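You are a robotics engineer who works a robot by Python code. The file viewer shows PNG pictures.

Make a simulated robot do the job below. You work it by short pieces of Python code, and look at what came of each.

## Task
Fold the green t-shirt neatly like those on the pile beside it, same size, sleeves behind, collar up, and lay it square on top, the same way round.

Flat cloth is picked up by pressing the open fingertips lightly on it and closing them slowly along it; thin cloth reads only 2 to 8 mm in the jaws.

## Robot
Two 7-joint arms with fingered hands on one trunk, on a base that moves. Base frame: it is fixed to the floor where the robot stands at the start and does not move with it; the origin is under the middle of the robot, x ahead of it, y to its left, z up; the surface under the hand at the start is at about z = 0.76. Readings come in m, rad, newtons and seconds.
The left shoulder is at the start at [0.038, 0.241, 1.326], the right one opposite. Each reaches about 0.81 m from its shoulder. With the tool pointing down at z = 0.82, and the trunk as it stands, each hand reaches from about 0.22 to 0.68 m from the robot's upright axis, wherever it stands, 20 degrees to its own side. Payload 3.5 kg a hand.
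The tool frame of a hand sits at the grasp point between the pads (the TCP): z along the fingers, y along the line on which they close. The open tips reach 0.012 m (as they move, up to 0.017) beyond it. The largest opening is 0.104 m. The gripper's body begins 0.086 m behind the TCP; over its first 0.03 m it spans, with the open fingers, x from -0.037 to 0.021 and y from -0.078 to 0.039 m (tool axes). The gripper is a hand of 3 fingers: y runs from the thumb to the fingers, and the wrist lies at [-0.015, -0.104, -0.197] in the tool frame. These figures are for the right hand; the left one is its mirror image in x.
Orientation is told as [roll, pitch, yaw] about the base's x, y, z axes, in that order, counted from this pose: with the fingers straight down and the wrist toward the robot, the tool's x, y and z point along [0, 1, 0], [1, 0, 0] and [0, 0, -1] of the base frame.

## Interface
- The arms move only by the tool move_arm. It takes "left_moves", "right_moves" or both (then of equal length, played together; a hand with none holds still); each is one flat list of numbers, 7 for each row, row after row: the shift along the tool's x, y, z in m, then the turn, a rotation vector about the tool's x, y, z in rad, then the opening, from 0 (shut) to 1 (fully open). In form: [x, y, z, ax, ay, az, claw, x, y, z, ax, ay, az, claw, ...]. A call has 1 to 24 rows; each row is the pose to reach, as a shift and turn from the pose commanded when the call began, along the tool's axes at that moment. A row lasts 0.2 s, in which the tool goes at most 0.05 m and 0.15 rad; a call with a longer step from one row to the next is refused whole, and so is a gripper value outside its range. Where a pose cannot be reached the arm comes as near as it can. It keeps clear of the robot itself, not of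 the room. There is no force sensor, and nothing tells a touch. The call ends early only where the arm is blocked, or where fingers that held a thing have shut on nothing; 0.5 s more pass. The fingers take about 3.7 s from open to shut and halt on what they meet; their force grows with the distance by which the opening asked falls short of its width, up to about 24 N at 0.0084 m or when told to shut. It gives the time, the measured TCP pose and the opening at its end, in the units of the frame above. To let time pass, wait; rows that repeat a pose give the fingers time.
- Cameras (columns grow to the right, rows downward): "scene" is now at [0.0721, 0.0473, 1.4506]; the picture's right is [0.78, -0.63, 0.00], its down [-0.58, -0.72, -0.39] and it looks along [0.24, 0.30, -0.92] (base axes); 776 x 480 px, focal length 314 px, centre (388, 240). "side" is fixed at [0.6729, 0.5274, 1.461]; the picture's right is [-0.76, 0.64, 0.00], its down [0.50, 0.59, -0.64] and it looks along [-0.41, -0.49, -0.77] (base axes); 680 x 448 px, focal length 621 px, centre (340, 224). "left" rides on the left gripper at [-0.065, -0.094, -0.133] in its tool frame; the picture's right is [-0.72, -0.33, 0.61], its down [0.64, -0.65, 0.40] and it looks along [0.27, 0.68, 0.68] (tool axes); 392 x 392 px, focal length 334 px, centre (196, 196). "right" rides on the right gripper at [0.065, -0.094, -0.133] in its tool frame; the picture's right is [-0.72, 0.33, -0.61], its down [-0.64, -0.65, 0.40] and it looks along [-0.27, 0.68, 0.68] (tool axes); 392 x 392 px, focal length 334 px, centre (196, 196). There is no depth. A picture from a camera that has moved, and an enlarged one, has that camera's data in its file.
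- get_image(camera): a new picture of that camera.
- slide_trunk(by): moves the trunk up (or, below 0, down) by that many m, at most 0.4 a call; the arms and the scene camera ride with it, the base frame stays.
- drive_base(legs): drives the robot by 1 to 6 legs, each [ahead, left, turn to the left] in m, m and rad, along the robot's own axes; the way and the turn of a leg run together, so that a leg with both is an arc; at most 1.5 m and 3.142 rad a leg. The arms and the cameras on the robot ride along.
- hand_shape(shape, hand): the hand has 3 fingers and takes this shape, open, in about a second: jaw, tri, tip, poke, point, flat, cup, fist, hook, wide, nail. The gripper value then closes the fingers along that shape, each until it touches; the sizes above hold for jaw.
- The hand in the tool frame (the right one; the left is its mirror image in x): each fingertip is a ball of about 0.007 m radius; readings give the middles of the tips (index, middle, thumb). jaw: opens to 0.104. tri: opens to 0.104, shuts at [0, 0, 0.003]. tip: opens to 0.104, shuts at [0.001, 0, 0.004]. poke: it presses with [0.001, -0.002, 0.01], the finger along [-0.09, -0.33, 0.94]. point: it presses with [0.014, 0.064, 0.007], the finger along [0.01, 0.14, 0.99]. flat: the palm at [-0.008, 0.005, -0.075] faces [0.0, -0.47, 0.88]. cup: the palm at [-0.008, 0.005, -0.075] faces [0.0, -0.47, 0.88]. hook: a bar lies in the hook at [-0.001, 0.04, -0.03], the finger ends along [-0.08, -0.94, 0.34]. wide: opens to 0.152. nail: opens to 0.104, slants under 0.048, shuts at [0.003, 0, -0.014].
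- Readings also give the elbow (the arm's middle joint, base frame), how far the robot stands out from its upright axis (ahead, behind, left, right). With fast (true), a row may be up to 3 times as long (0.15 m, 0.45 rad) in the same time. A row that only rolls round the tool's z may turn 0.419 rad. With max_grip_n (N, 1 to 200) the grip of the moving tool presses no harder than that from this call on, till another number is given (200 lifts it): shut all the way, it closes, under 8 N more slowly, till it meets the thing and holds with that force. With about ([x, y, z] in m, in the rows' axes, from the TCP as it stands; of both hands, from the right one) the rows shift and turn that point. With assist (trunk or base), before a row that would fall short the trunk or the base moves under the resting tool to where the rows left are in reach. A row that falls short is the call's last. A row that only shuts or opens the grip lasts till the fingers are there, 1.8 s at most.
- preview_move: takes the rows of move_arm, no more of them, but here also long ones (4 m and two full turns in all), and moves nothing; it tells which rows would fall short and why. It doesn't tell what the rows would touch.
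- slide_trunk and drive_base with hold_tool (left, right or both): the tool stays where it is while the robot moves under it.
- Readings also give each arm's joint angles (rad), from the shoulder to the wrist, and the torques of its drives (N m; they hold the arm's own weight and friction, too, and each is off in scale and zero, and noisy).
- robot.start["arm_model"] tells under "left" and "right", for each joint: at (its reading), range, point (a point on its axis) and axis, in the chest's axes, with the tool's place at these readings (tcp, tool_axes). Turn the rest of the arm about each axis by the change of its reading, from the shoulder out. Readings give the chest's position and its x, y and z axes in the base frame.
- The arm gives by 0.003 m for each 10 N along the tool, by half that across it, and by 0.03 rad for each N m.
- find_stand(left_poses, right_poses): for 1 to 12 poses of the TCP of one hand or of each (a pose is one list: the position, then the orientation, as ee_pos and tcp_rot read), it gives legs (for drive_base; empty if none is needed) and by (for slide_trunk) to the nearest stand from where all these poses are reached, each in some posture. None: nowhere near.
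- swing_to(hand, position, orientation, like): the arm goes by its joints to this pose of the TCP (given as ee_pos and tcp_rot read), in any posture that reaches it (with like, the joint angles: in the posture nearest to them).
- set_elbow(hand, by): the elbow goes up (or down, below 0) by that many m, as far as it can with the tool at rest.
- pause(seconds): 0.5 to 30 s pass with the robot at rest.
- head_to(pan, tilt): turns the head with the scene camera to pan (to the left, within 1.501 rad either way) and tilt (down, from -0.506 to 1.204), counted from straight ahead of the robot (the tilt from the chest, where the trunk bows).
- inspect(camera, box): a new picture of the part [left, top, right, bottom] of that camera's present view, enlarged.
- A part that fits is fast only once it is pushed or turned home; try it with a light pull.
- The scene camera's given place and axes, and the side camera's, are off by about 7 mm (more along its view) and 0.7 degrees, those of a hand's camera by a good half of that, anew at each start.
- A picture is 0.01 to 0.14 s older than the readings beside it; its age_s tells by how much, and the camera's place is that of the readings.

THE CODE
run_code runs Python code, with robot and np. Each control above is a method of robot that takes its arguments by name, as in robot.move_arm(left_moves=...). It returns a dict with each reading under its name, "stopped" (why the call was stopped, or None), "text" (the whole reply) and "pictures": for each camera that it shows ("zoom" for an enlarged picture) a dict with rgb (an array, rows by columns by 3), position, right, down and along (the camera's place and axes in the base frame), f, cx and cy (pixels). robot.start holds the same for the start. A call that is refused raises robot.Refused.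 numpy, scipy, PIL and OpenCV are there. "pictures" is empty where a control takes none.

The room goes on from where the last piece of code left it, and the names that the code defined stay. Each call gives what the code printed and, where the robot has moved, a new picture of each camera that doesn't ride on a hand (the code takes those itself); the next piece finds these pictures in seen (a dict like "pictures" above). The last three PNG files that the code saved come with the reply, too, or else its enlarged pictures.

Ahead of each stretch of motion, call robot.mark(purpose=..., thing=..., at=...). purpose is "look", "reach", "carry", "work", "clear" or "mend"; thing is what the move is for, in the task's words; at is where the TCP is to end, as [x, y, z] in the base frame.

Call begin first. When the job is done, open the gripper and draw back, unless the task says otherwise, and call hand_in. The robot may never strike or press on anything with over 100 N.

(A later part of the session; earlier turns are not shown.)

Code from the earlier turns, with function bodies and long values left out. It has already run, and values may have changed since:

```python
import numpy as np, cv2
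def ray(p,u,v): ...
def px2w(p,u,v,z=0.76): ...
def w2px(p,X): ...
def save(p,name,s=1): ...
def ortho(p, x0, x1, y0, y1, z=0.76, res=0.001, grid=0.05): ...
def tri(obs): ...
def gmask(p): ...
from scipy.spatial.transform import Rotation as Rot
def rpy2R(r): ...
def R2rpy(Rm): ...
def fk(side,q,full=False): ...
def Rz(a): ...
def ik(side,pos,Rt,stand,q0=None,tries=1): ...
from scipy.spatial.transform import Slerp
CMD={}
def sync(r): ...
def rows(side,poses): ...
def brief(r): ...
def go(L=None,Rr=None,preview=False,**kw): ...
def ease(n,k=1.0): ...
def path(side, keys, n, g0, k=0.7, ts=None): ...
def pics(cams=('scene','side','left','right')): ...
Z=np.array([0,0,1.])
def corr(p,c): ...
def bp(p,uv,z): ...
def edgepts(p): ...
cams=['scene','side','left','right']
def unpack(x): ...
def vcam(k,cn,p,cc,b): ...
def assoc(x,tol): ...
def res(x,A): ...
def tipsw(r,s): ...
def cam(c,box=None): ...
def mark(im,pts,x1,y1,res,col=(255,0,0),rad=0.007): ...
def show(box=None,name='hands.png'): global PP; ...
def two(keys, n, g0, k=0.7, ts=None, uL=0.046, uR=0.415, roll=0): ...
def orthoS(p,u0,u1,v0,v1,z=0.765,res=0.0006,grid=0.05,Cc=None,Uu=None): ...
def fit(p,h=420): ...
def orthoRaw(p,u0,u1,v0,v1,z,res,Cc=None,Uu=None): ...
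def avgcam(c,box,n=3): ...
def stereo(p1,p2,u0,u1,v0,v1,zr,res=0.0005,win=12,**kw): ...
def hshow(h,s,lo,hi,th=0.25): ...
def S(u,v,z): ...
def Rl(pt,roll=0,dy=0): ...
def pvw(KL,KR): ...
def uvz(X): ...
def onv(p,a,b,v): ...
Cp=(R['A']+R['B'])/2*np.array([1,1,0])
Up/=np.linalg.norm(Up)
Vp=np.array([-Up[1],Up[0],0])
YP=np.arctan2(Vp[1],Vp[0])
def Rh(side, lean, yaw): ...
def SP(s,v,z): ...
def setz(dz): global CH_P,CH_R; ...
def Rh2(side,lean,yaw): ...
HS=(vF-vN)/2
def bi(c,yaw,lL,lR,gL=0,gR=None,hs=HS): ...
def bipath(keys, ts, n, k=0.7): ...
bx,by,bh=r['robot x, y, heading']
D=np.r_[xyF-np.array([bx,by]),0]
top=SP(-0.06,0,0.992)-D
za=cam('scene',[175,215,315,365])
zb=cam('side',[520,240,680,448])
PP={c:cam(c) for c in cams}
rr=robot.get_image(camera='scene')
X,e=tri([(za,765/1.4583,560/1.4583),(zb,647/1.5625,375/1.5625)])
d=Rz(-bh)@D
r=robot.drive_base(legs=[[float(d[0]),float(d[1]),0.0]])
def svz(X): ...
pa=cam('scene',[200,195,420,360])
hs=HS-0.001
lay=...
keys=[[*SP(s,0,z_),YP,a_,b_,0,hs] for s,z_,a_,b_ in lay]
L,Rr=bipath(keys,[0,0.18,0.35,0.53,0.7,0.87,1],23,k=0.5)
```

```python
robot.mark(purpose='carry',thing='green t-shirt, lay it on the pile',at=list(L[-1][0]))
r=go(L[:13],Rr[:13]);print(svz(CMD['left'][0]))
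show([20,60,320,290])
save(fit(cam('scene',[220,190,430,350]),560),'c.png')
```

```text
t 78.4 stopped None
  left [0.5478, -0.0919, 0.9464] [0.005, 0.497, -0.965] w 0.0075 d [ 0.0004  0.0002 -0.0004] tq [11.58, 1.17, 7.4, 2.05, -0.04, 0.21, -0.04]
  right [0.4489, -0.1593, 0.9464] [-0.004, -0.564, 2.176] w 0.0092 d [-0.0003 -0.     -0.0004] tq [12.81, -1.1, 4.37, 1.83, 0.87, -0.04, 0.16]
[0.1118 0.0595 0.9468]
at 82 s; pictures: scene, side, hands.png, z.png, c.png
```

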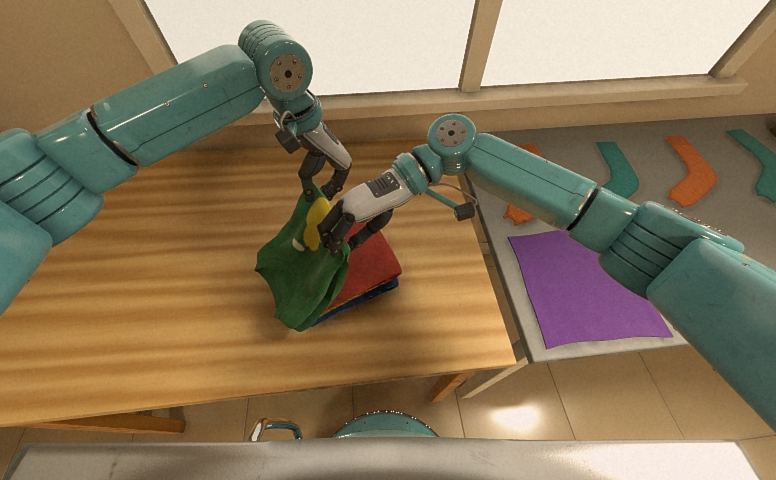

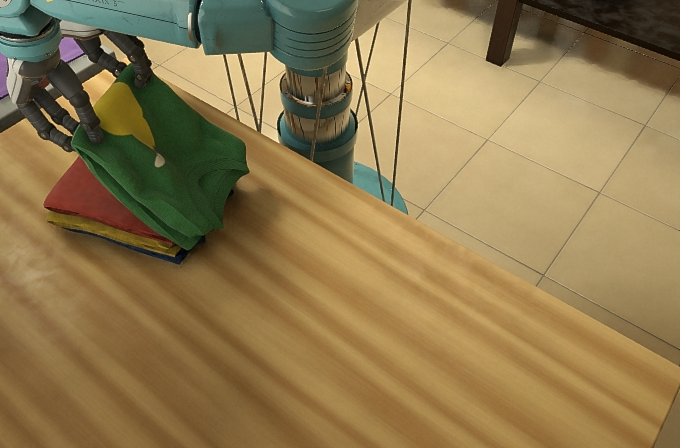

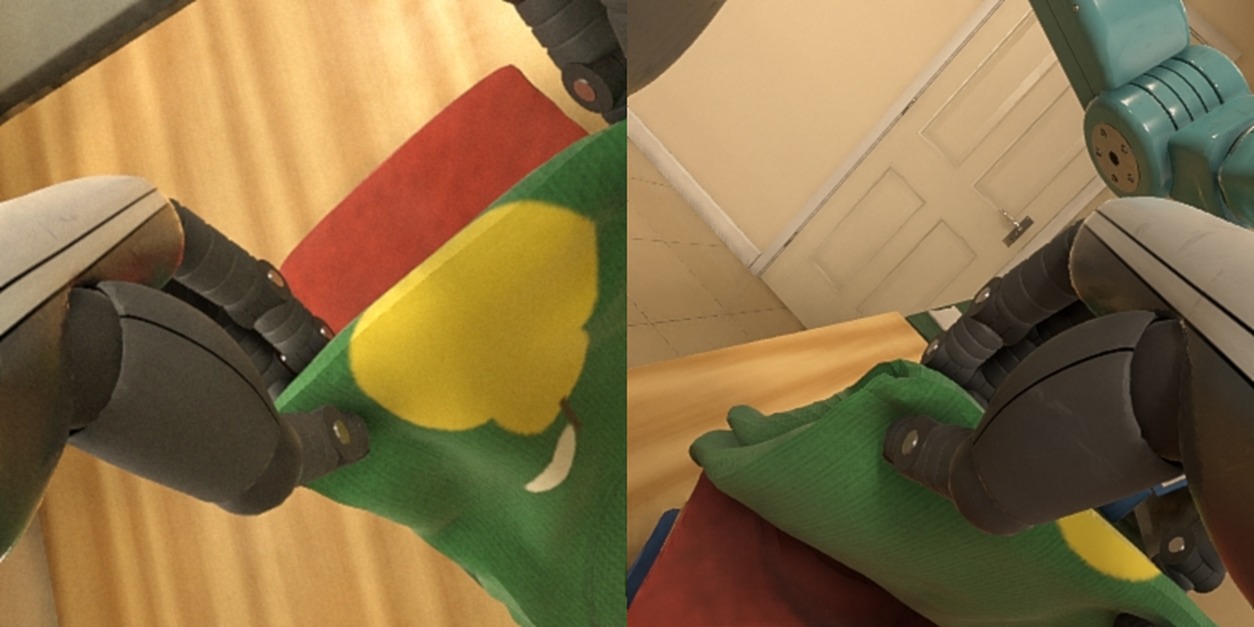

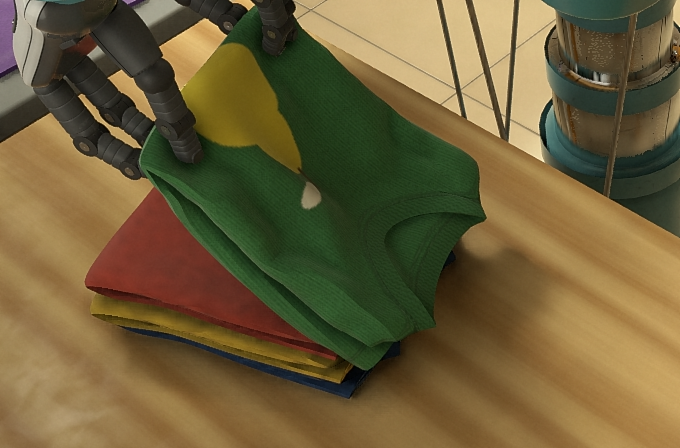

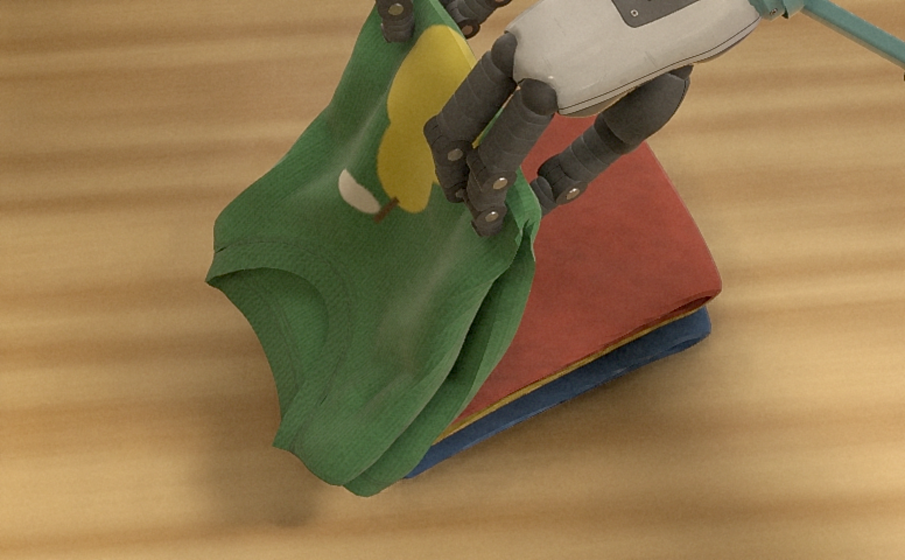

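```python
r=go(L[13:],Rr[13:]);print(svz(CMD['left'][0]))
show()
zb=cam('side',[20,80,280,290]);za=cam('scene',[240,190,430,350])
save(np.hstack([fit(zb,500),fit(za,500)]),'c.png')
save(np.hstack([orthoS(p,-0.07,0.27,-0.14,0.14,z=0.838,res=0.0006,Cc=Cp,Uu=Up) for p in(za,zb)]),'pile.png')
```

```text
t 87.9 stopped None
  left [0.5904, -0.1549, 0.8527] [0.0, 0.585, -0.967] w 0.0075 d [-0.0001  0.0001 -0.0003] tq [12.61, -2.29, 5.02, 2.33, 0.04, 0.16, 0.06]
  right [0.4915, -0.2217, 0.8531] [0.002, -0.71, 2.171] w 0.0091 d [-0.0008  0.0005  0.0001] tq [13.37, -0.29, 2.14, 2.37, 0.84, -0.29, 0.19]
[0.188  0.0595 0.853 ]
at 88 s; pictures: scene, side, hands.png, c.png, pile.png
```

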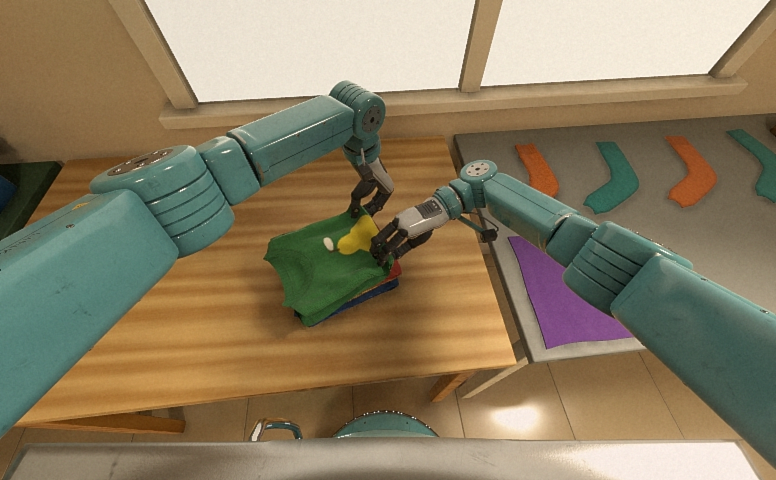

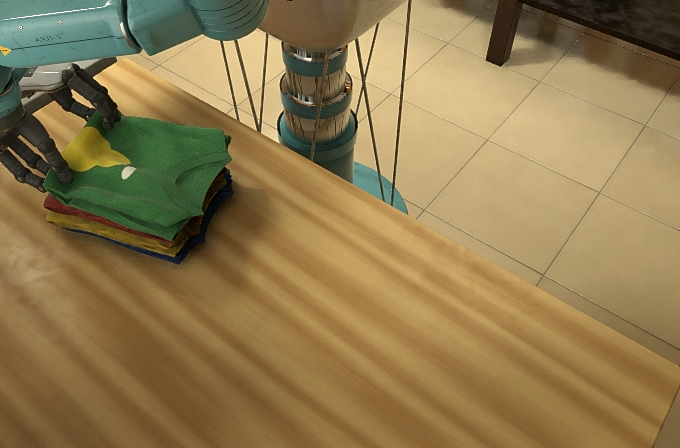

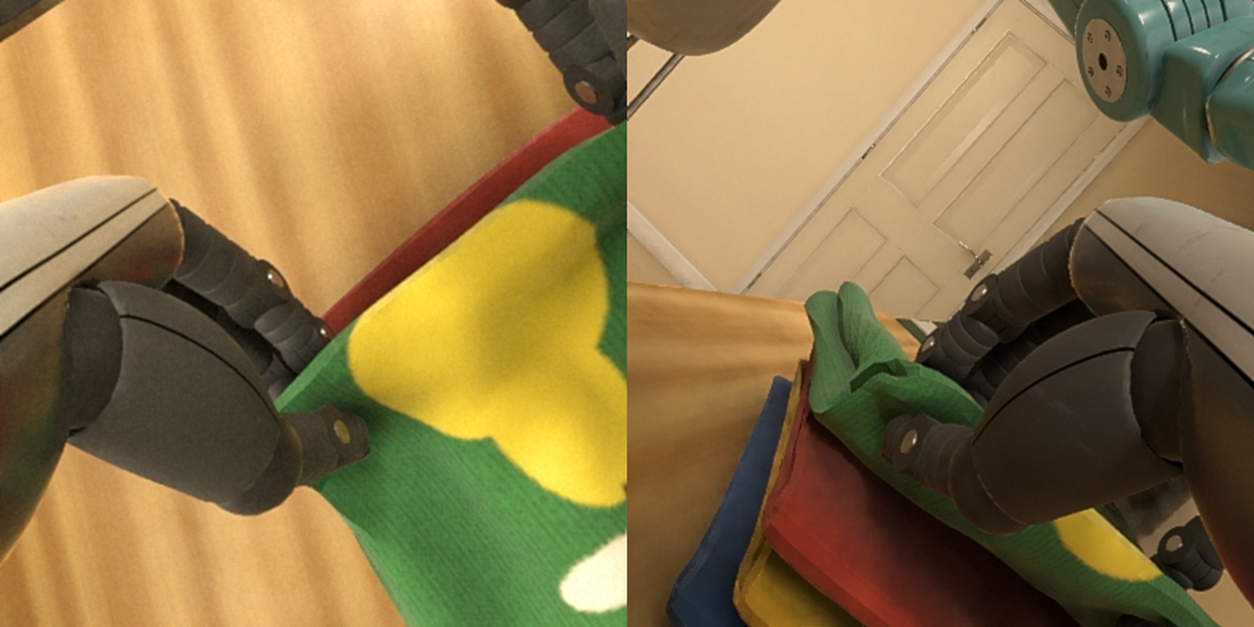

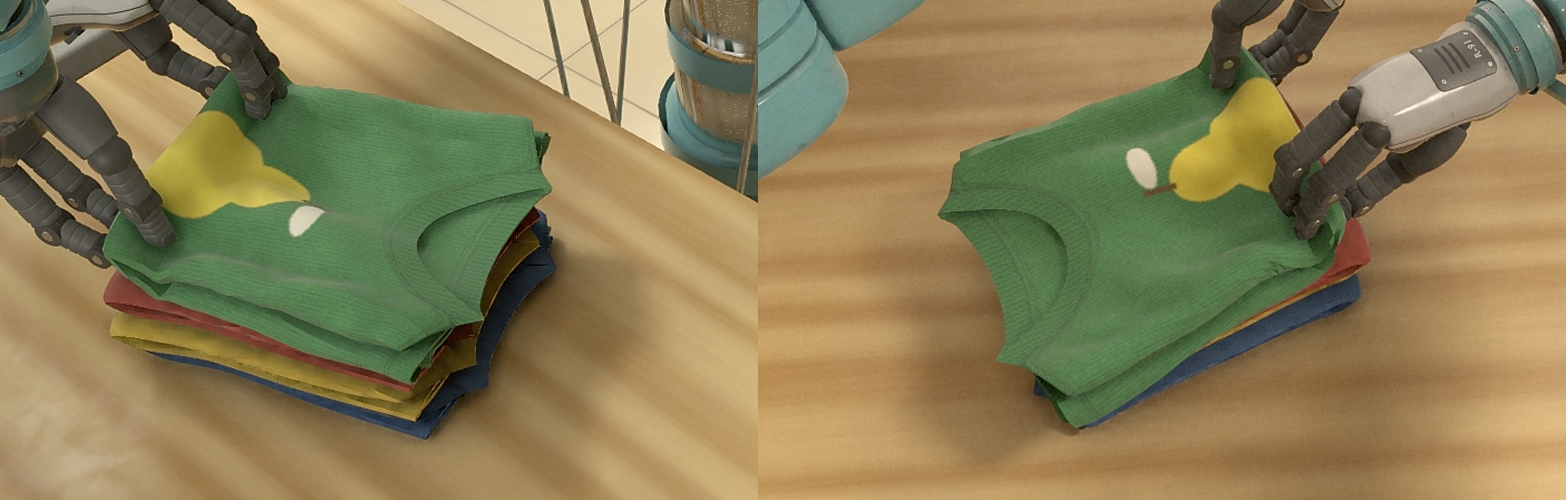

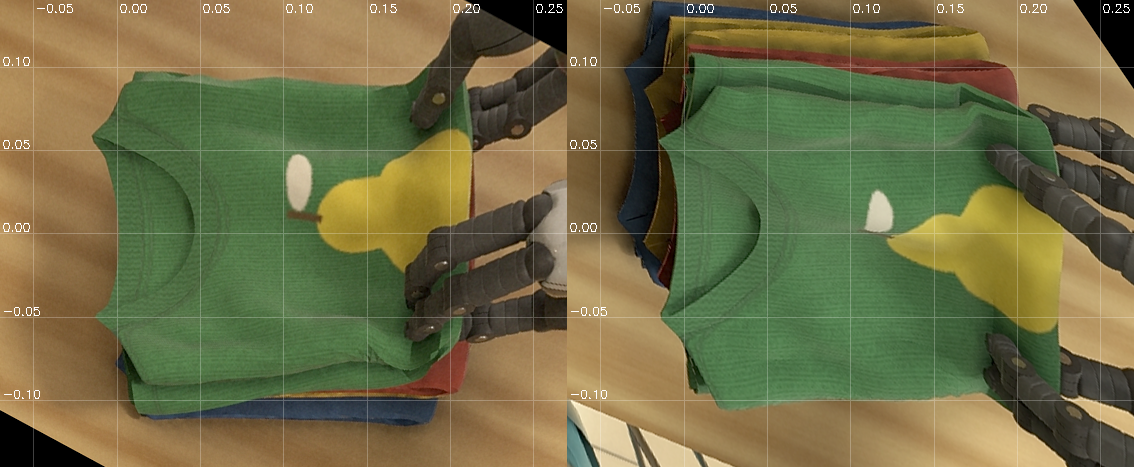

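```python
keys=[[*SP(0.188,0,0.853),YP,0.6,0.7,0,hs],[*SP(0.201,-0.0005,0.848),YP,0.6,0.72,0,hs]]
L,Rr=bipath(keys,[0,1],4,k=0.8)
K=[(0.201,0.848,0.6,0.72,0.08),(0.202,0.849,0.6,0.72,0.2),(0.205,0.851,0.58,0.7,0.3),(0.24,0.857,0.5,0.62,0.33),(0.255,0.90,0.3,0.4,0.45)]
keys2=[[*SP(s,-0.0005,z_),YP,a_,b_,g,hs] for s,z_,a_,b_,g in K]
L2,R2=bipath(keys2,[0,0.16,0.32,0.66,1],13,k=0.2)
pv=go(L+L2,Rr+R2,preview=True)
if 'every row is in reach' in pv['text']:
    robot.mark(purpose='carry',thing='green t-shirt, square it on the pile',at=list(L[-1][0]))
    r=go(L,Rr)
    za=cam('scene',[240,190,430,350]);zb=cam('side',[20,80,280,290])
    save(np.hstack([orthoS(p,-0.07,0.27,-0.14,0.14,z=0.838,res=0.0006,Cc=Cp,Uu=Up) for p in(za,zb)]),'pile.png')
```

```text
every row is in reach
left fingertips at the last pose, as now bent (base frame): [[0.627, -0.221, 0.894], [0.642, -0.211, 0.893], [0.623, -0.203, 0.9]]
right fingertips at the last pose, as now bent (base frame): [[0.516, -0.27, 0.901], [0.532, -0.261, 0.902], [0.53, -0.283, 0.897]]
t 89.4 stopped None
  left [0.5978, -0.1663, 0.8476] [0.0, 0.585, -0.967] w 0.0075 d [ 0.0004 -0.0003 -0.0004] tq [12.56, -2.3, 4.24, 1.9, -0.04, 0.16, 0.02]
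  right [0.4986, -0.2336, 0.8484] [0.002, -0.73, 2.169] w 0.0091 d [-0.0006 -0.0004  0.0004] tq [12.62, -0.02, 2.04, 1.96, 0.81, -0.43, 0.15]
at 89 s; pictures: scene, side, pile.png
```

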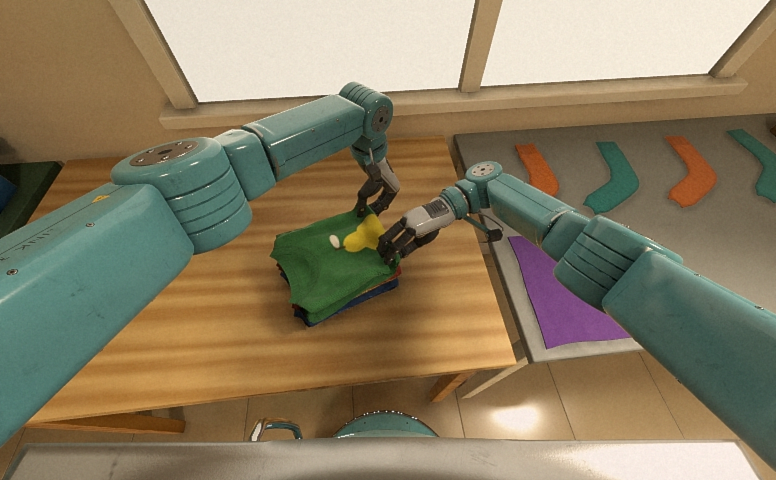

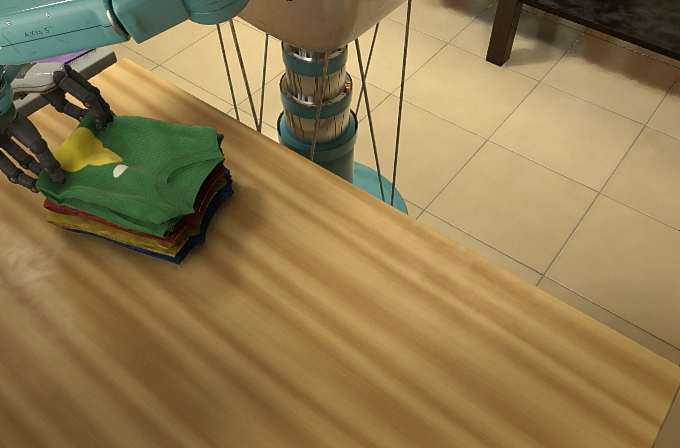

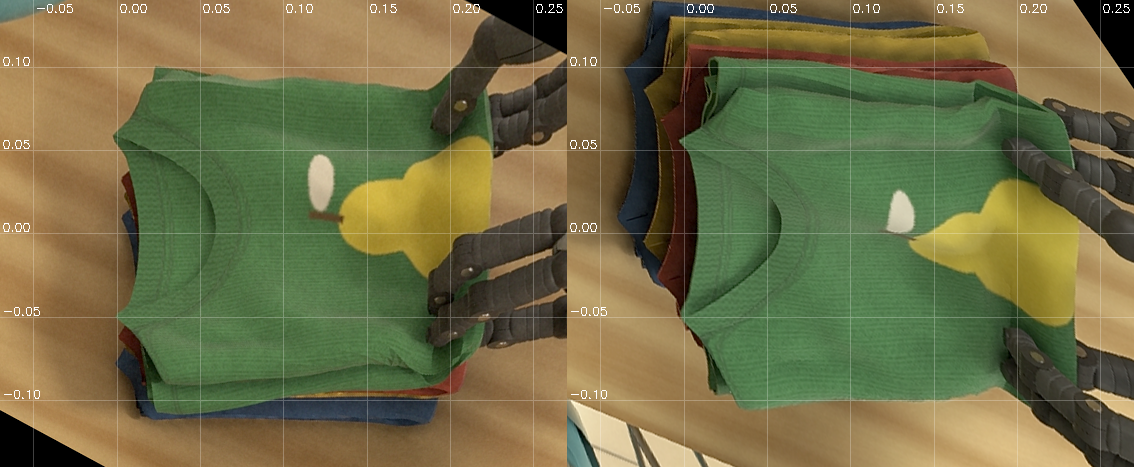

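```python
robot.mark(purpose='clear',thing='green t-shirt on the pile',at=list(L2[-1][0]))
r=go(L2,R2)
show()
zb=cam('side',[20,80,280,290]);za=cam('scene',[240,190,430,350])
save(np.hstack([fit(zb,500),fit(za,500)]),'c.png')
save(np.hstack([orthoS(p,-0.07,0.27,-0.14,0.14,z=0.838,res=0.0006,Cc=Cp,Uu=Up) for p in(za,zb)]),'pile.png')
```

```text
t 93.3 stopped None
  left [0.6286, -0.2101, 0.8998] [0.003, 0.291, -0.969] w 0.0459 d [ 0.0007  0.0004 -0.0002] tq [13.26, -1.98, 6.32, 1.34, 0.22, 0.23, 0.02]
  right [0.5299, -0.2777, 0.9002] [-0.004, -0.407, 2.173] w 0.0456 d [0.0002 0.0001 0.0002] tq [12.78, 0.15, 4.27, 1.06, 0.94, -0.23, 0.09]
at 93 s; pictures: scene, side, hands.png, c.png, pile.png
```

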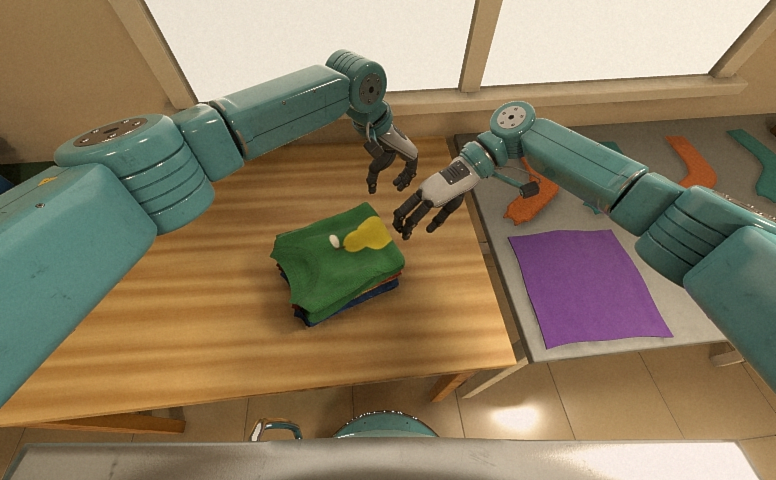

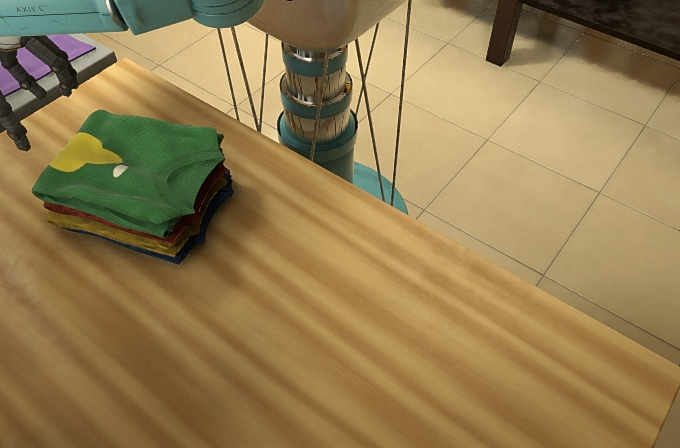

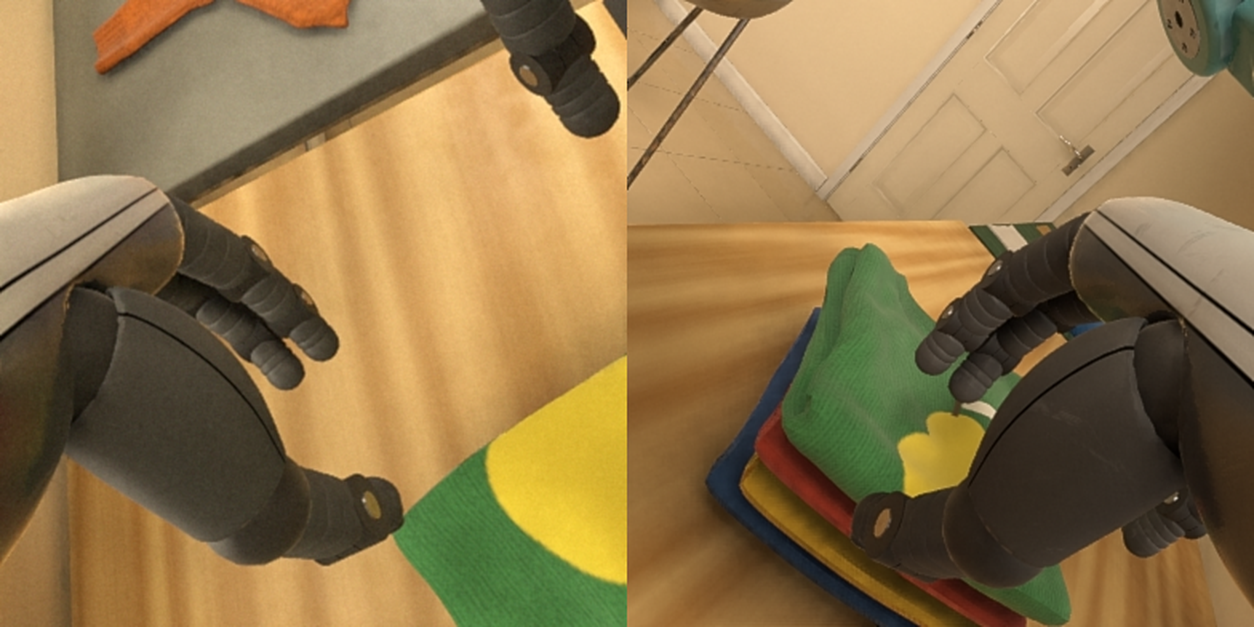

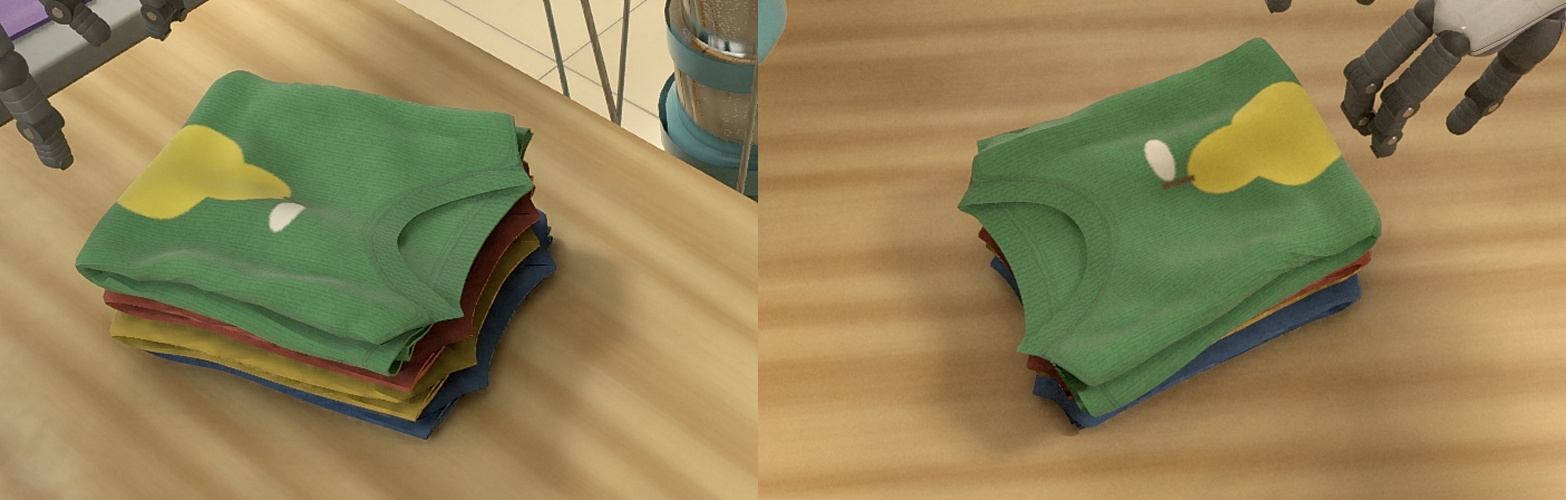

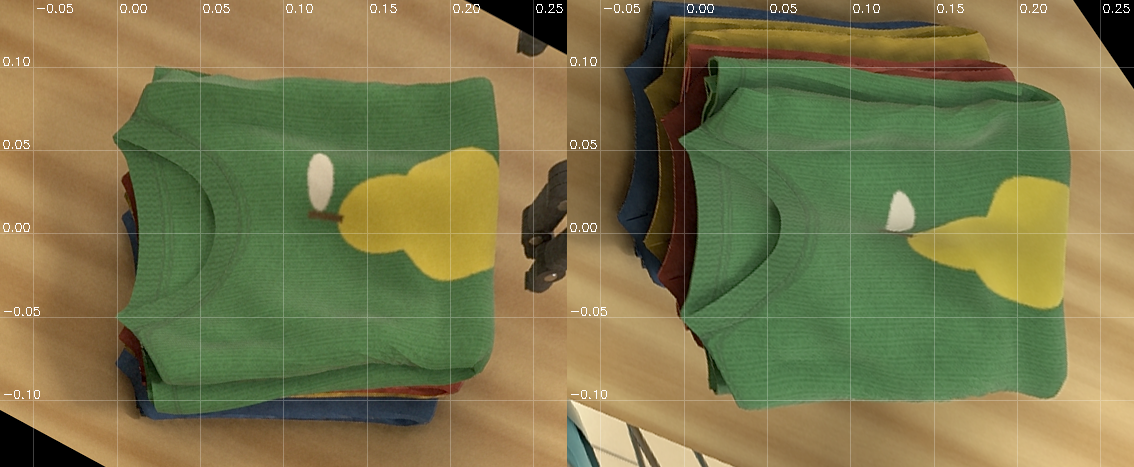

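```python
p1=avgcam('scene',[255,195,420,335],4);p2=avgcam('side',[20,95,245,270],4)
h3,s3=stereo(p1,p2,-0.03,0.25,-0.12,0.12,np.arange(0.81,0.875,0.0007),win=9,Cc=Cp,Uu=Up)
for v in np.arange(0.09,-0.1,-0.015): print('%6.3f'%v,' '.join('%5.1f'%((h3[int((0.12-v)/0.0005),int((u+0.03)/0.0005)]-0.817)*1000) if s3[int((0.12-v)/0.0005),int((u+0.03)/0.0005)]>0.3 else '    .' for u in np.arange(0.01,0.23,0.015)))
save(hshow(h3,s3,0.817,0.865,0.3),'h.png')
k=448/500;k2=480/500
pts={'hem far':((398,372),(980-758,140)),'hem near':((531,130),(1082-758,418)),'sh far':((380,344),(976-758,157)),'sh near':((514,117),(1085-758,385)),'fold far':((76,265),(1262-758,39)),'fold near':((236,71),(1381-758,232)),'col far':((464,316),(958-758,206)),'col near':((533,187),(1018-758,351))}
for n_,(a_,b_) in pts.items():
    X,e=tri([(zb,a_[0]*k,a_[1]*k),(za,b_[0]*k2,b_[1]*k2)]);print(n_,svz(X),e)
a=cam('side',[120,150,240,265]);b_=cam('right',[30,130,300,392]);save(np.hstack([fit(a,560),fit(b_,560)]),'c.png')
```

```text
0.090     .  27.3  26.6  25.2  25.2  -7.0  25.9  28.7  10.5     .  18.2  17.5  25.2     .     .
 0.075  23.1  27.3     .     .  24.5   6.3  46.2  47.6  46.9  46.2     .     .     .     .  24.5
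 0.060     .  30.1     .     .  44.8  32.2  23.1  44.8  51.8     .   0.7  -7.0  -2.8   0.0  25.2
 0.045  10.5  25.9  11.2     .     .     .  18.9  35.7     .     .     .   6.3  29.4  33.6     .
 0.030  13.3  15.4  28.0  29.4     .     .  35.7  36.4  35.7  37.8  37.8  35.0  30.1  33.6     .
 0.015  12.6  13.3     .  19.6  18.2     .     .  32.2  34.3  37.8  37.8  37.1     .     .  25.2
 0.000  12.6  12.6  14.0  19.6  20.3  34.3  34.3  29.4  37.1  25.9     .  29.4  32.2     .     .
-0.015  12.6  12.6  14.0  18.2     .     .  32.2  16.8  25.2  25.2  28.0  32.9  30.1     .   1.4
-0.030  13.3     .  16.8     .     .     .     .     .     .     .     .  30.8  29.4  34.3     .
-0.045     .     .  36.4     .     .     .     .     .     .     .     .     .  30.1     .  27.3
-0.060  25.2     .     .     .     .     .     .     .   5.6   9.1  16.1     .     .     .  26.6
-0.075     .  32.9     .     .   4.2  23.1     .     .  44.1     .  17.5     .     .     .  30.1
-0.090     .     .     .  25.2  11.9  30.1     .   4.9  -1.4  24.5   5.6  39.9  56.7     .  30.8
hem far [0.0211 0.101  0.8346] [0.0042 0.0042]
hem near [ 0.0191 -0.1009  0.833 ] [0.0018 0.0018]
sh far [0.0241 0.089  0.8424] [0.0059 0.0059]
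sh near [ 0.0263 -0.0921  0.8496] [0.0001 0.0001]
fold far [0.2202 0.0845 0.8452] [0.001 0.001]
fold near [ 0.2145 -0.0867  0.8488] [0.0015 0.0015]
col far [-0.0029  0.0576  0.8393] [0.001 0.001]
col near [-0.0009 -0.0497  0.8369] [0.0005 0.0005]
at 93 s; pictures: h.png, c.png
```

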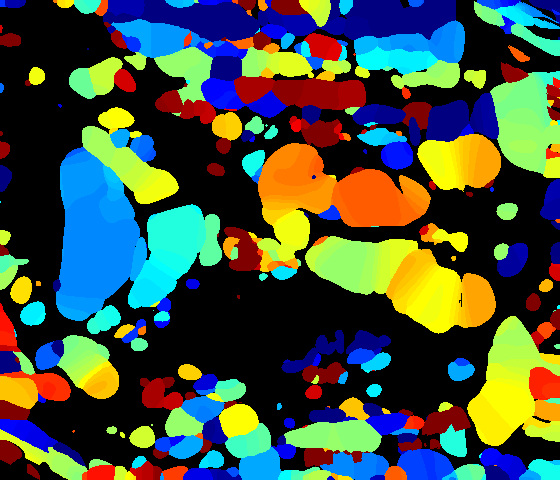

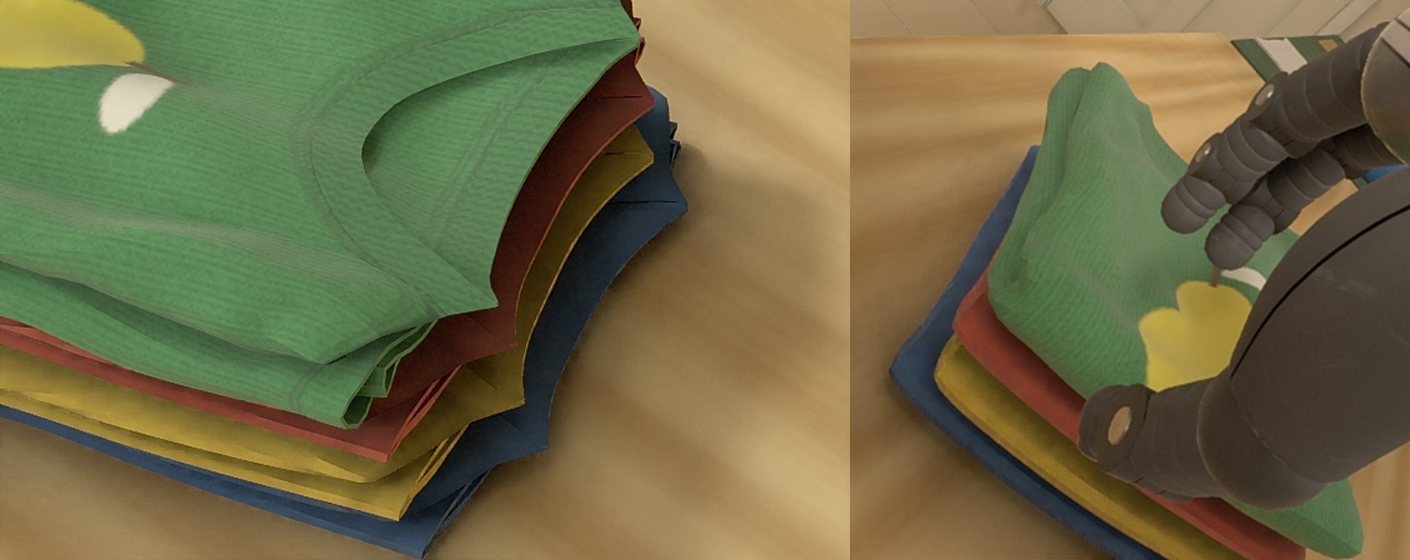

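```python
def stereo2(p1,p2,u0,u1,v0,v1,zr,res=0.0005,wu=12,wv=6,**kw):
    AB=[];AA=[];BB=[]
    for z_ in zr:
        a,o1=orthoRaw(p1,u0,u1,v0,v1,z_,res,**kw);b,o2=orthoRaw(p2,u0,u1,v0,v1,z_,res,**kw)
        a=cv2.GaussianBlur(a,(0,0),0.8)-cv2.GaussianBlur(a,(0,0),2.5);b=cv2.GaussianBlur(b,(0,0),0.8)-cv2.GaussianBlur(b,(0,0),2.5)
        a=np.clip(a,-0.02,0.02)*o1;b=np.clip(b,-0.02,0.02)*o2
        f=lambda x:cv2.GaussianBlur(x,(0,0),sigmaX=3,sigmaY=0.7)[:,::4]
        AB.append(f(a*b));AA.append(f(a*a));BB.append(f(b*b))
    AB,AA,BB=[np.array(q,np.float32) for q in(AB,AA,BB)];dz=zr[1]-zr[0]
    best=np.full(AB.shape,-1,np.float32)
    def agg(Vv,sv,su):
        o=np.zeros_like(Vv)
        for j in range(-2*wv,2*wv+1,2): o+=np.exp(-j*j/2/wv**2)*np.roll(Vv,(int(round(sv*j*res/dz)),j),(0,1))
        o2=np.zeros_like(Vv)
        for j in range(-wu//2,wu//2+1): o2+=np.exp(-(4*j)**2/2/wu**2)*np.roll(o,(int(round(su*4*j*res/dz)),j),(0,2))
        return o2
    for sv in(-0.7,-0.5,-0.3,-0.15,0,0.15,0.3,0.5,0.7):
        for su in(-0.2,0,0.2):
            best=np.maximum(best,agg(AB,sv,su)/np.sqrt(agg(AA,sv,su)*agg(BB,sv,su)+1e-14))
    return np.array(zr)[best.argmax(0)],best.max(0)
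def topmap():
    p1=avgcam('scene',[262,197,412,325],6);p2=avgcam('side',[25,100,235,245],6)
    h3,s3=stereo2(p1,p2,-0.02,0.24,-0.11,0.11,np.arange(0.815,0.875,0.0006),Cc=Cp,Uu=Up)
    for v in np.arange(0.09,-0.095,-0.01): print('%6.3f'%v,' '.join('%5.1f'%((h3[int((0.11-v)/0.0005),int((u+0.02)/0.002)]-0.817)*1000) if s3[int((0.11-v)/0.0005),int((u+0.02)/0.002)]>0.42 else '    .' for u in np.arange(0.01,0.23,0.015)))
    save(cv2.resize(hshow(h3,s3,0.817,0.867,0.42),(780,660),interpolation=cv2.INTER_NEAREST),'h.png')
topmap()
q1=cam('side',[140,205,200,255]);q2=cam('scene',[262,215,312,255]);save(np.hstack([fit(q1,448),fit(q2,448)]),'far.png')
q3=cam('scene',[283,290,343,335]);q4=cam('side',[190,112,245,157]);save(np.hstack([fit(q3,448),fit(q4,448)]),'near.png')
```

```text
0.090     .     .     .   1.0  24.4     .  26.2  28.6   8.2   5.8     .   4.6  10.0     .  28.0
 0.080     .     .     .  38.8  32.8  32.2     .  17.2  32.8     .     .     .     .     .  43.0
 0.070     .     .     .  28.6  26.8     .     .     .  29.2  31.6     .     .     .     .  23.2
 0.060     .     .     .     .     .     .   2.8     .  42.4  19.6     .     .     .     .  23.8
 0.050     .  31.6     .     .     .     .     .     .  53.8     .     .   1.0     .     .     .
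 0.040     .     .     .     .     .     .  19.0     .     .     .     .     .  29.8  32.8     .
 0.030  13.6  16.0     .     .     .     .   5.8  35.8     .     .     .  34.0  31.0     .     .
 0.020  14.2  14.2     .     .     .     .     .  34.6  34.6  37.6  37.6  36.4     .     .     .
 0.010     .  13.0     .     .     .     .     .  29.8  32.2  35.2     .     .     .     .     .
 0.000  13.0  12.4  12.4  19.6     .     .  50.2     .     .     .     .  55.6     .     .     .
-0.010  12.4  12.4     .     .     .  39.4  57.4  18.4  25.6  25.0  26.8  28.6     .     .  23.8
-0.020  12.4  12.4     .     .     .     .  45.4   8.2     .     .     .  32.8     .     .     .
-0.030  13.0  13.0     .     .     .     .     .     .     .     .     .     .  29.8  33.4     .
-0.040     .  51.4     .     .     .     .     .     .     .     .     .     .     .     .     .
-0.050     .     .     .     .     .     .     .     .     .     .   0.4     .     .     .  25.6
-0.060     .     .     .     .     .     .     .     .     .     .     .     .     .   9.4  26.8
-0.070     .     .     .     .   8.8     .     .   5.8     .  23.2     .     .     .     .  28.6
-0.080     .     .  23.2     .  -1.4  29.8     .     .     .     .     .     .     .     .  30.4
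-0.090     .     .     .     .     .  29.8     .     .     .   8.8   5.8   5.8   6.4     .  30.4
at 93 s; pictures: h.png, far.png, near.png
```

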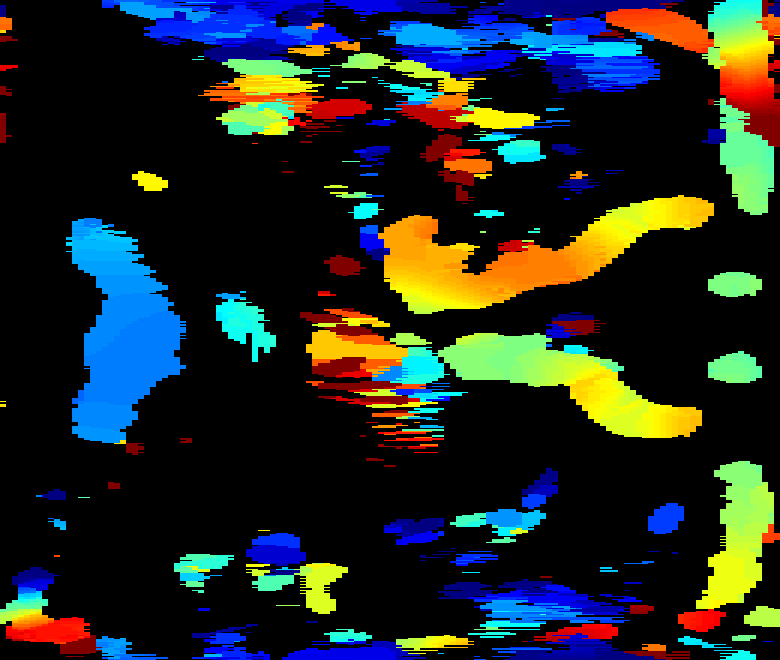

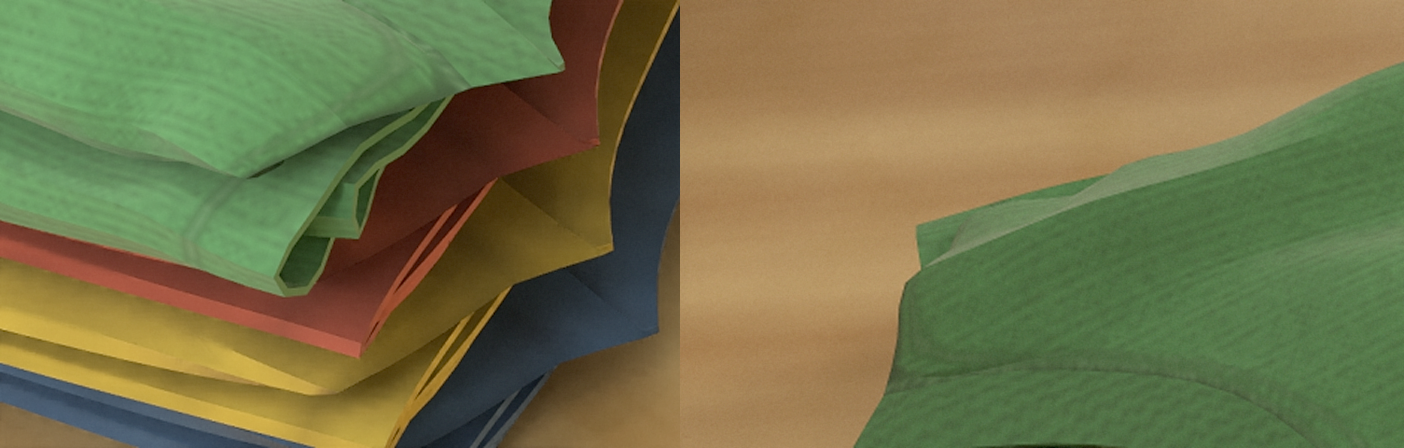

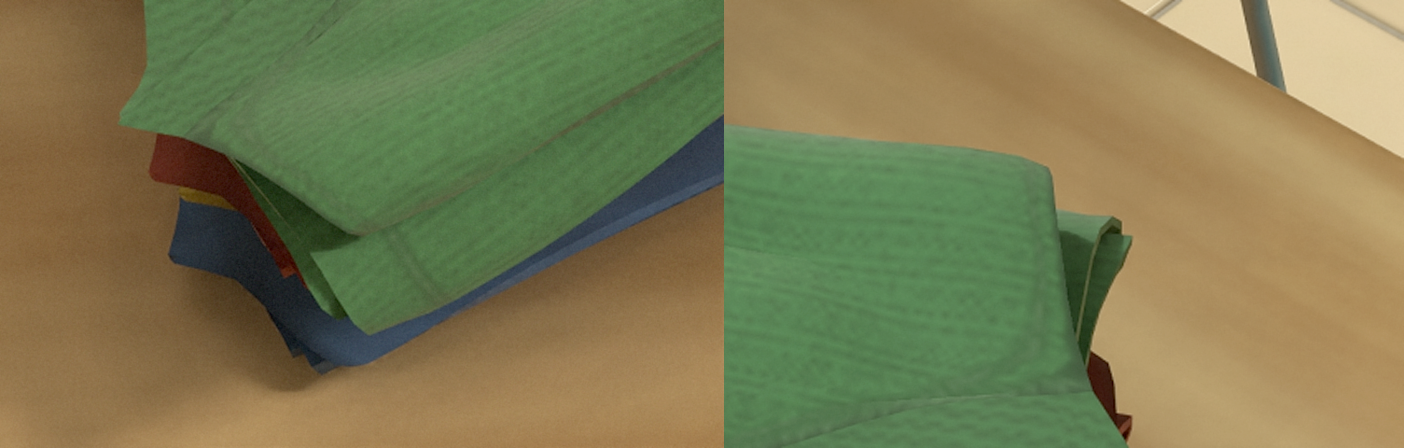

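```python
k2=480/448
for n_,o in {'far loop':[(q1,278,274),(q2,237*k2,225*k2)],'near loop a':[(q4,391,217),(q3,368*k2,333*k2)],'near loop b':[(q4,391,217),(q3,311*k2,252*k2)],'near low':[(q4,407,238),(q3,335*k2,317*k2)],'near sh':[(q4,322,167),(q3,362*k2,235*k2)],'far sh':[(q1,243,176),(q2,226*k2,285*k2)]}.items():
    X,e=tri(o);print(n_,svz(X),e)
for z_ in(0.80,0.805,0.81): print('red far',svz(px2w(q1,361,357,z_)))
ims=[orthoS(p,-0.03,0.25,-0.13,0.13,z=z_,res=0.0005,grid=0.02,Cc=Cp,Uu=Up) for p,z_ in((za,0.828),(zb,0.828),(PP['right'],0.828))]
save(np.hstack(ims),'pile.png')
```

```text
far loop [0.0223 0.1018 0.8361] [0.0009 0.0009]
near loop a [ 0.0237 -0.1039  0.8309] [0.0003 0.0003]
near loop b [ 0.019  -0.0916  0.8428] [0.0023 0.0023]
near low [ 0.0194 -0.0991  0.8319] [0.0007 0.0007]
near sh [ 0.0291 -0.0945  0.8477] [0.0011 0.0011]
far sh [0.0236 0.0894 0.8426] [0.0067 0.0067]
red far [0.0225 0.0886 0.8   ]
red far [0.0199 0.0919 0.805 ]
red far [0.0173 0.0952 0.81  ]
at 93 s; pictures: pile.png
```

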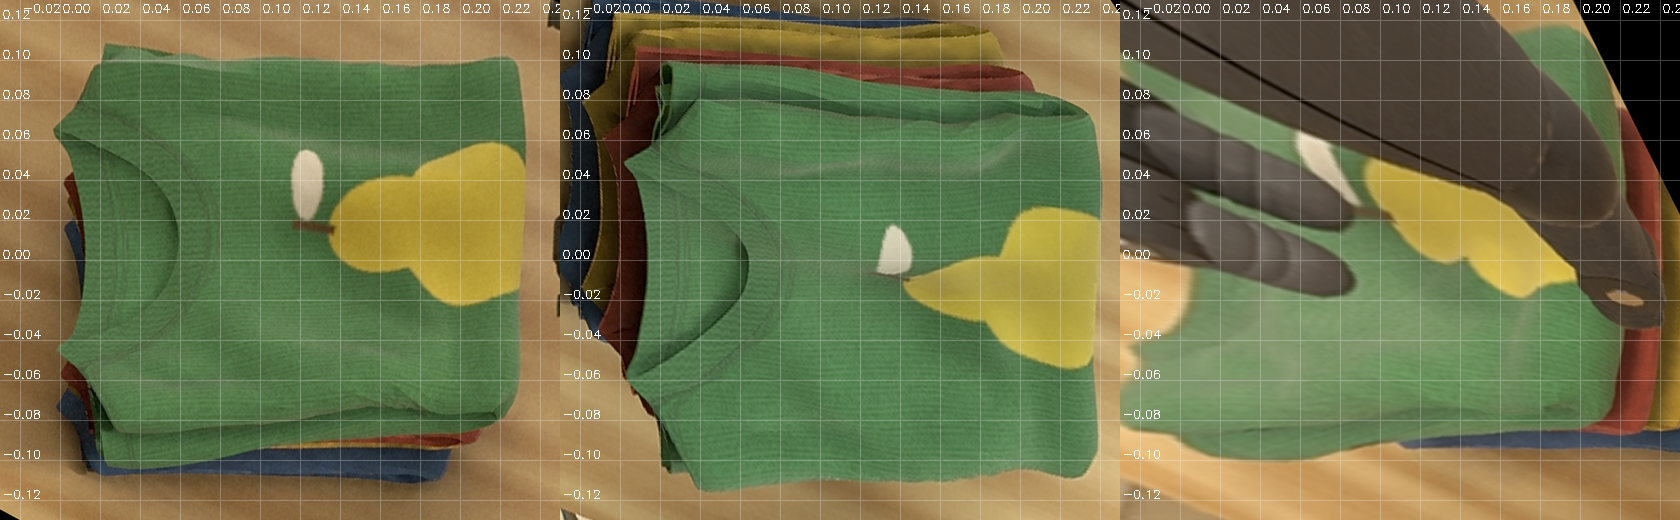

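```python
def Rsq(side,roll=0.35,dy=0.135):
    sg=1 if side=='left' else -1
    Rb=Rh2(side,0,YP+dy);ax=Rz(dy)@Up
    return Rot.from_rotvec(-sg*roll*ax).as_matrix()@Rb
RLs,RRs=Rsq('left'),Rsq('right')
print([RLs[:,2]@Vp,RRs[:,2]@Vp])
tl=np.array(r['left_fingertips']);tr=np.array(r['right_fingertips'])
eL=SP(0.066,0.0895,0.832);eR=SP(0.066,-0.0915,0.831)
print(np.array([svz(eL+RLs@t) for t in tl]));print(np.array([svz(eR+RRs@t) for t in tr]))
def mid(side,Rb,f): return Slerp([0,1],Rot.from_matrix([CMD[side][1],Rb]))(f).as_matrix()
L=path('left',[(SP(0.16,0.115,0.89),mid('left',RLs,0.6),0.45),(eL+0.036*Vp+0.022*Z+0.008*Up,RLs,0.45),(eL+0.03*Vp,RLs,0.45),(eL,RLs,0.45)],22,0.45,k=0.5,ts=[0,0.26,0.52,0.66,1])
Rr=path('right',[(SP(0.16,-0.115,0.89),mid('right',RRs,0.6),0.45),(eR-0.036*Vp+0.022*Z+0.008*Up,RRs,0.45),(eR-0.03*Vp,RRs,0.45),(eR,RRs,0.45)],22,0.45,k=0.5,ts=[0,0.26,0.52,0.66,1])
pv=go(L,Rr,preview=True)
```

```text
[np.float64(-0.33841502444314037), np.float64(0.33841502444314037)]
[[0.0971 0.087  0.8311]
 [0.0956 0.1035 0.8247]
 [0.0358 0.0842 0.8293]]
[[ 0.0365 -0.0996  0.8263]
 [ 0.0338 -0.0841  0.8307]
 [ 0.0965 -0.086   0.8274]]
every row is in reach
left fingertips at the last pose, as now bent (base frame): [[0.561, -0.064, 0.831], [0.575, -0.053, 0.824], [0.525, -0.015, 0.829]]
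right fingertips at the last pose, as now bent (base frame): [[0.374, -0.12, 0.826], [0.385, -0.109, 0.831], [0.419, -0.162, 0.828]]
at 93 s; pictures: scene, side
```

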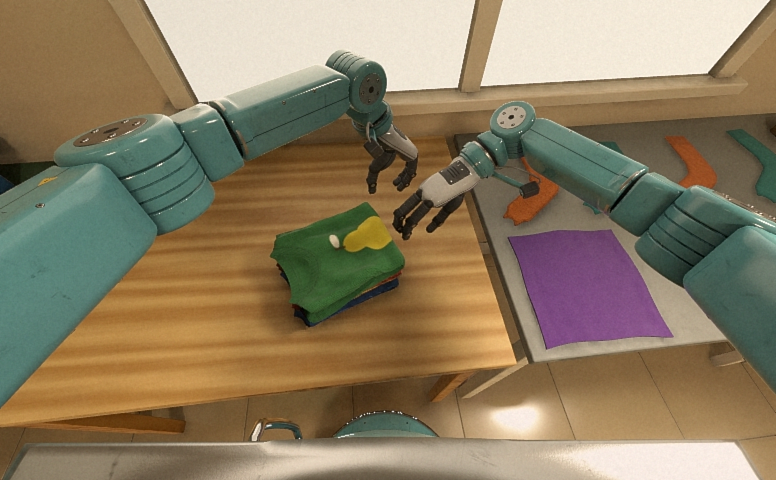

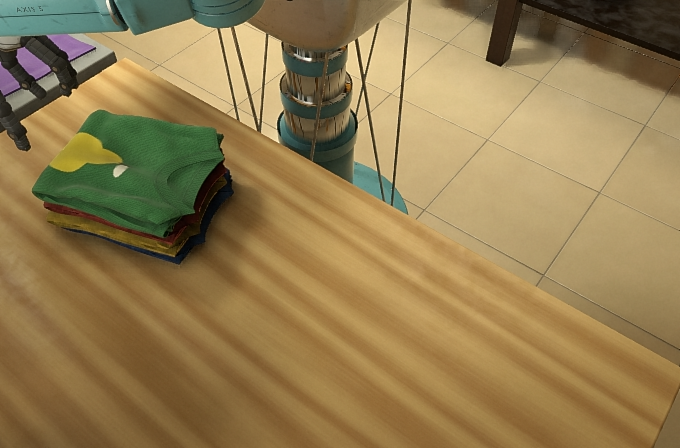

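```python
Rr=[(p+0.001*Z*min(1,i/10),Rm,g) for i,(p,Rm,g) in enumerate(Rr)];eR=Rr[-1][0]
robot.mark(purpose='work',thing='green t-shirt, square its sides with the pile',at=list(eL))
r=go(L,Rr)
show()
zb=cam('side',[20,80,280,290]);za=cam('scene',[240,190,430,350])
save(np.hstack([fit(zb,500),fit(za,500)]),'c.png')
```

```text
t 98.1 stopped None
  left [0.546, -0.0364, 0.8323] [-0.351, -0.007, -0.834] w 0.0463 d [-0.0003  0.0009  0.0003] tq [9.15, 4.57, 5.88, 2.93, 0.53, 0.17, 0.09]
  right [0.3974, -0.1402, 0.8327] [-0.349, -0.007, 2.309] w 0.0468 d [ 0.0005 -0.0006  0.0007] tq [9.62, -2.23, 4.52, 1.8, 0.34, 0.54, 0.05]
at 99 s; pictures: scene, side, hands.png, c.png
```

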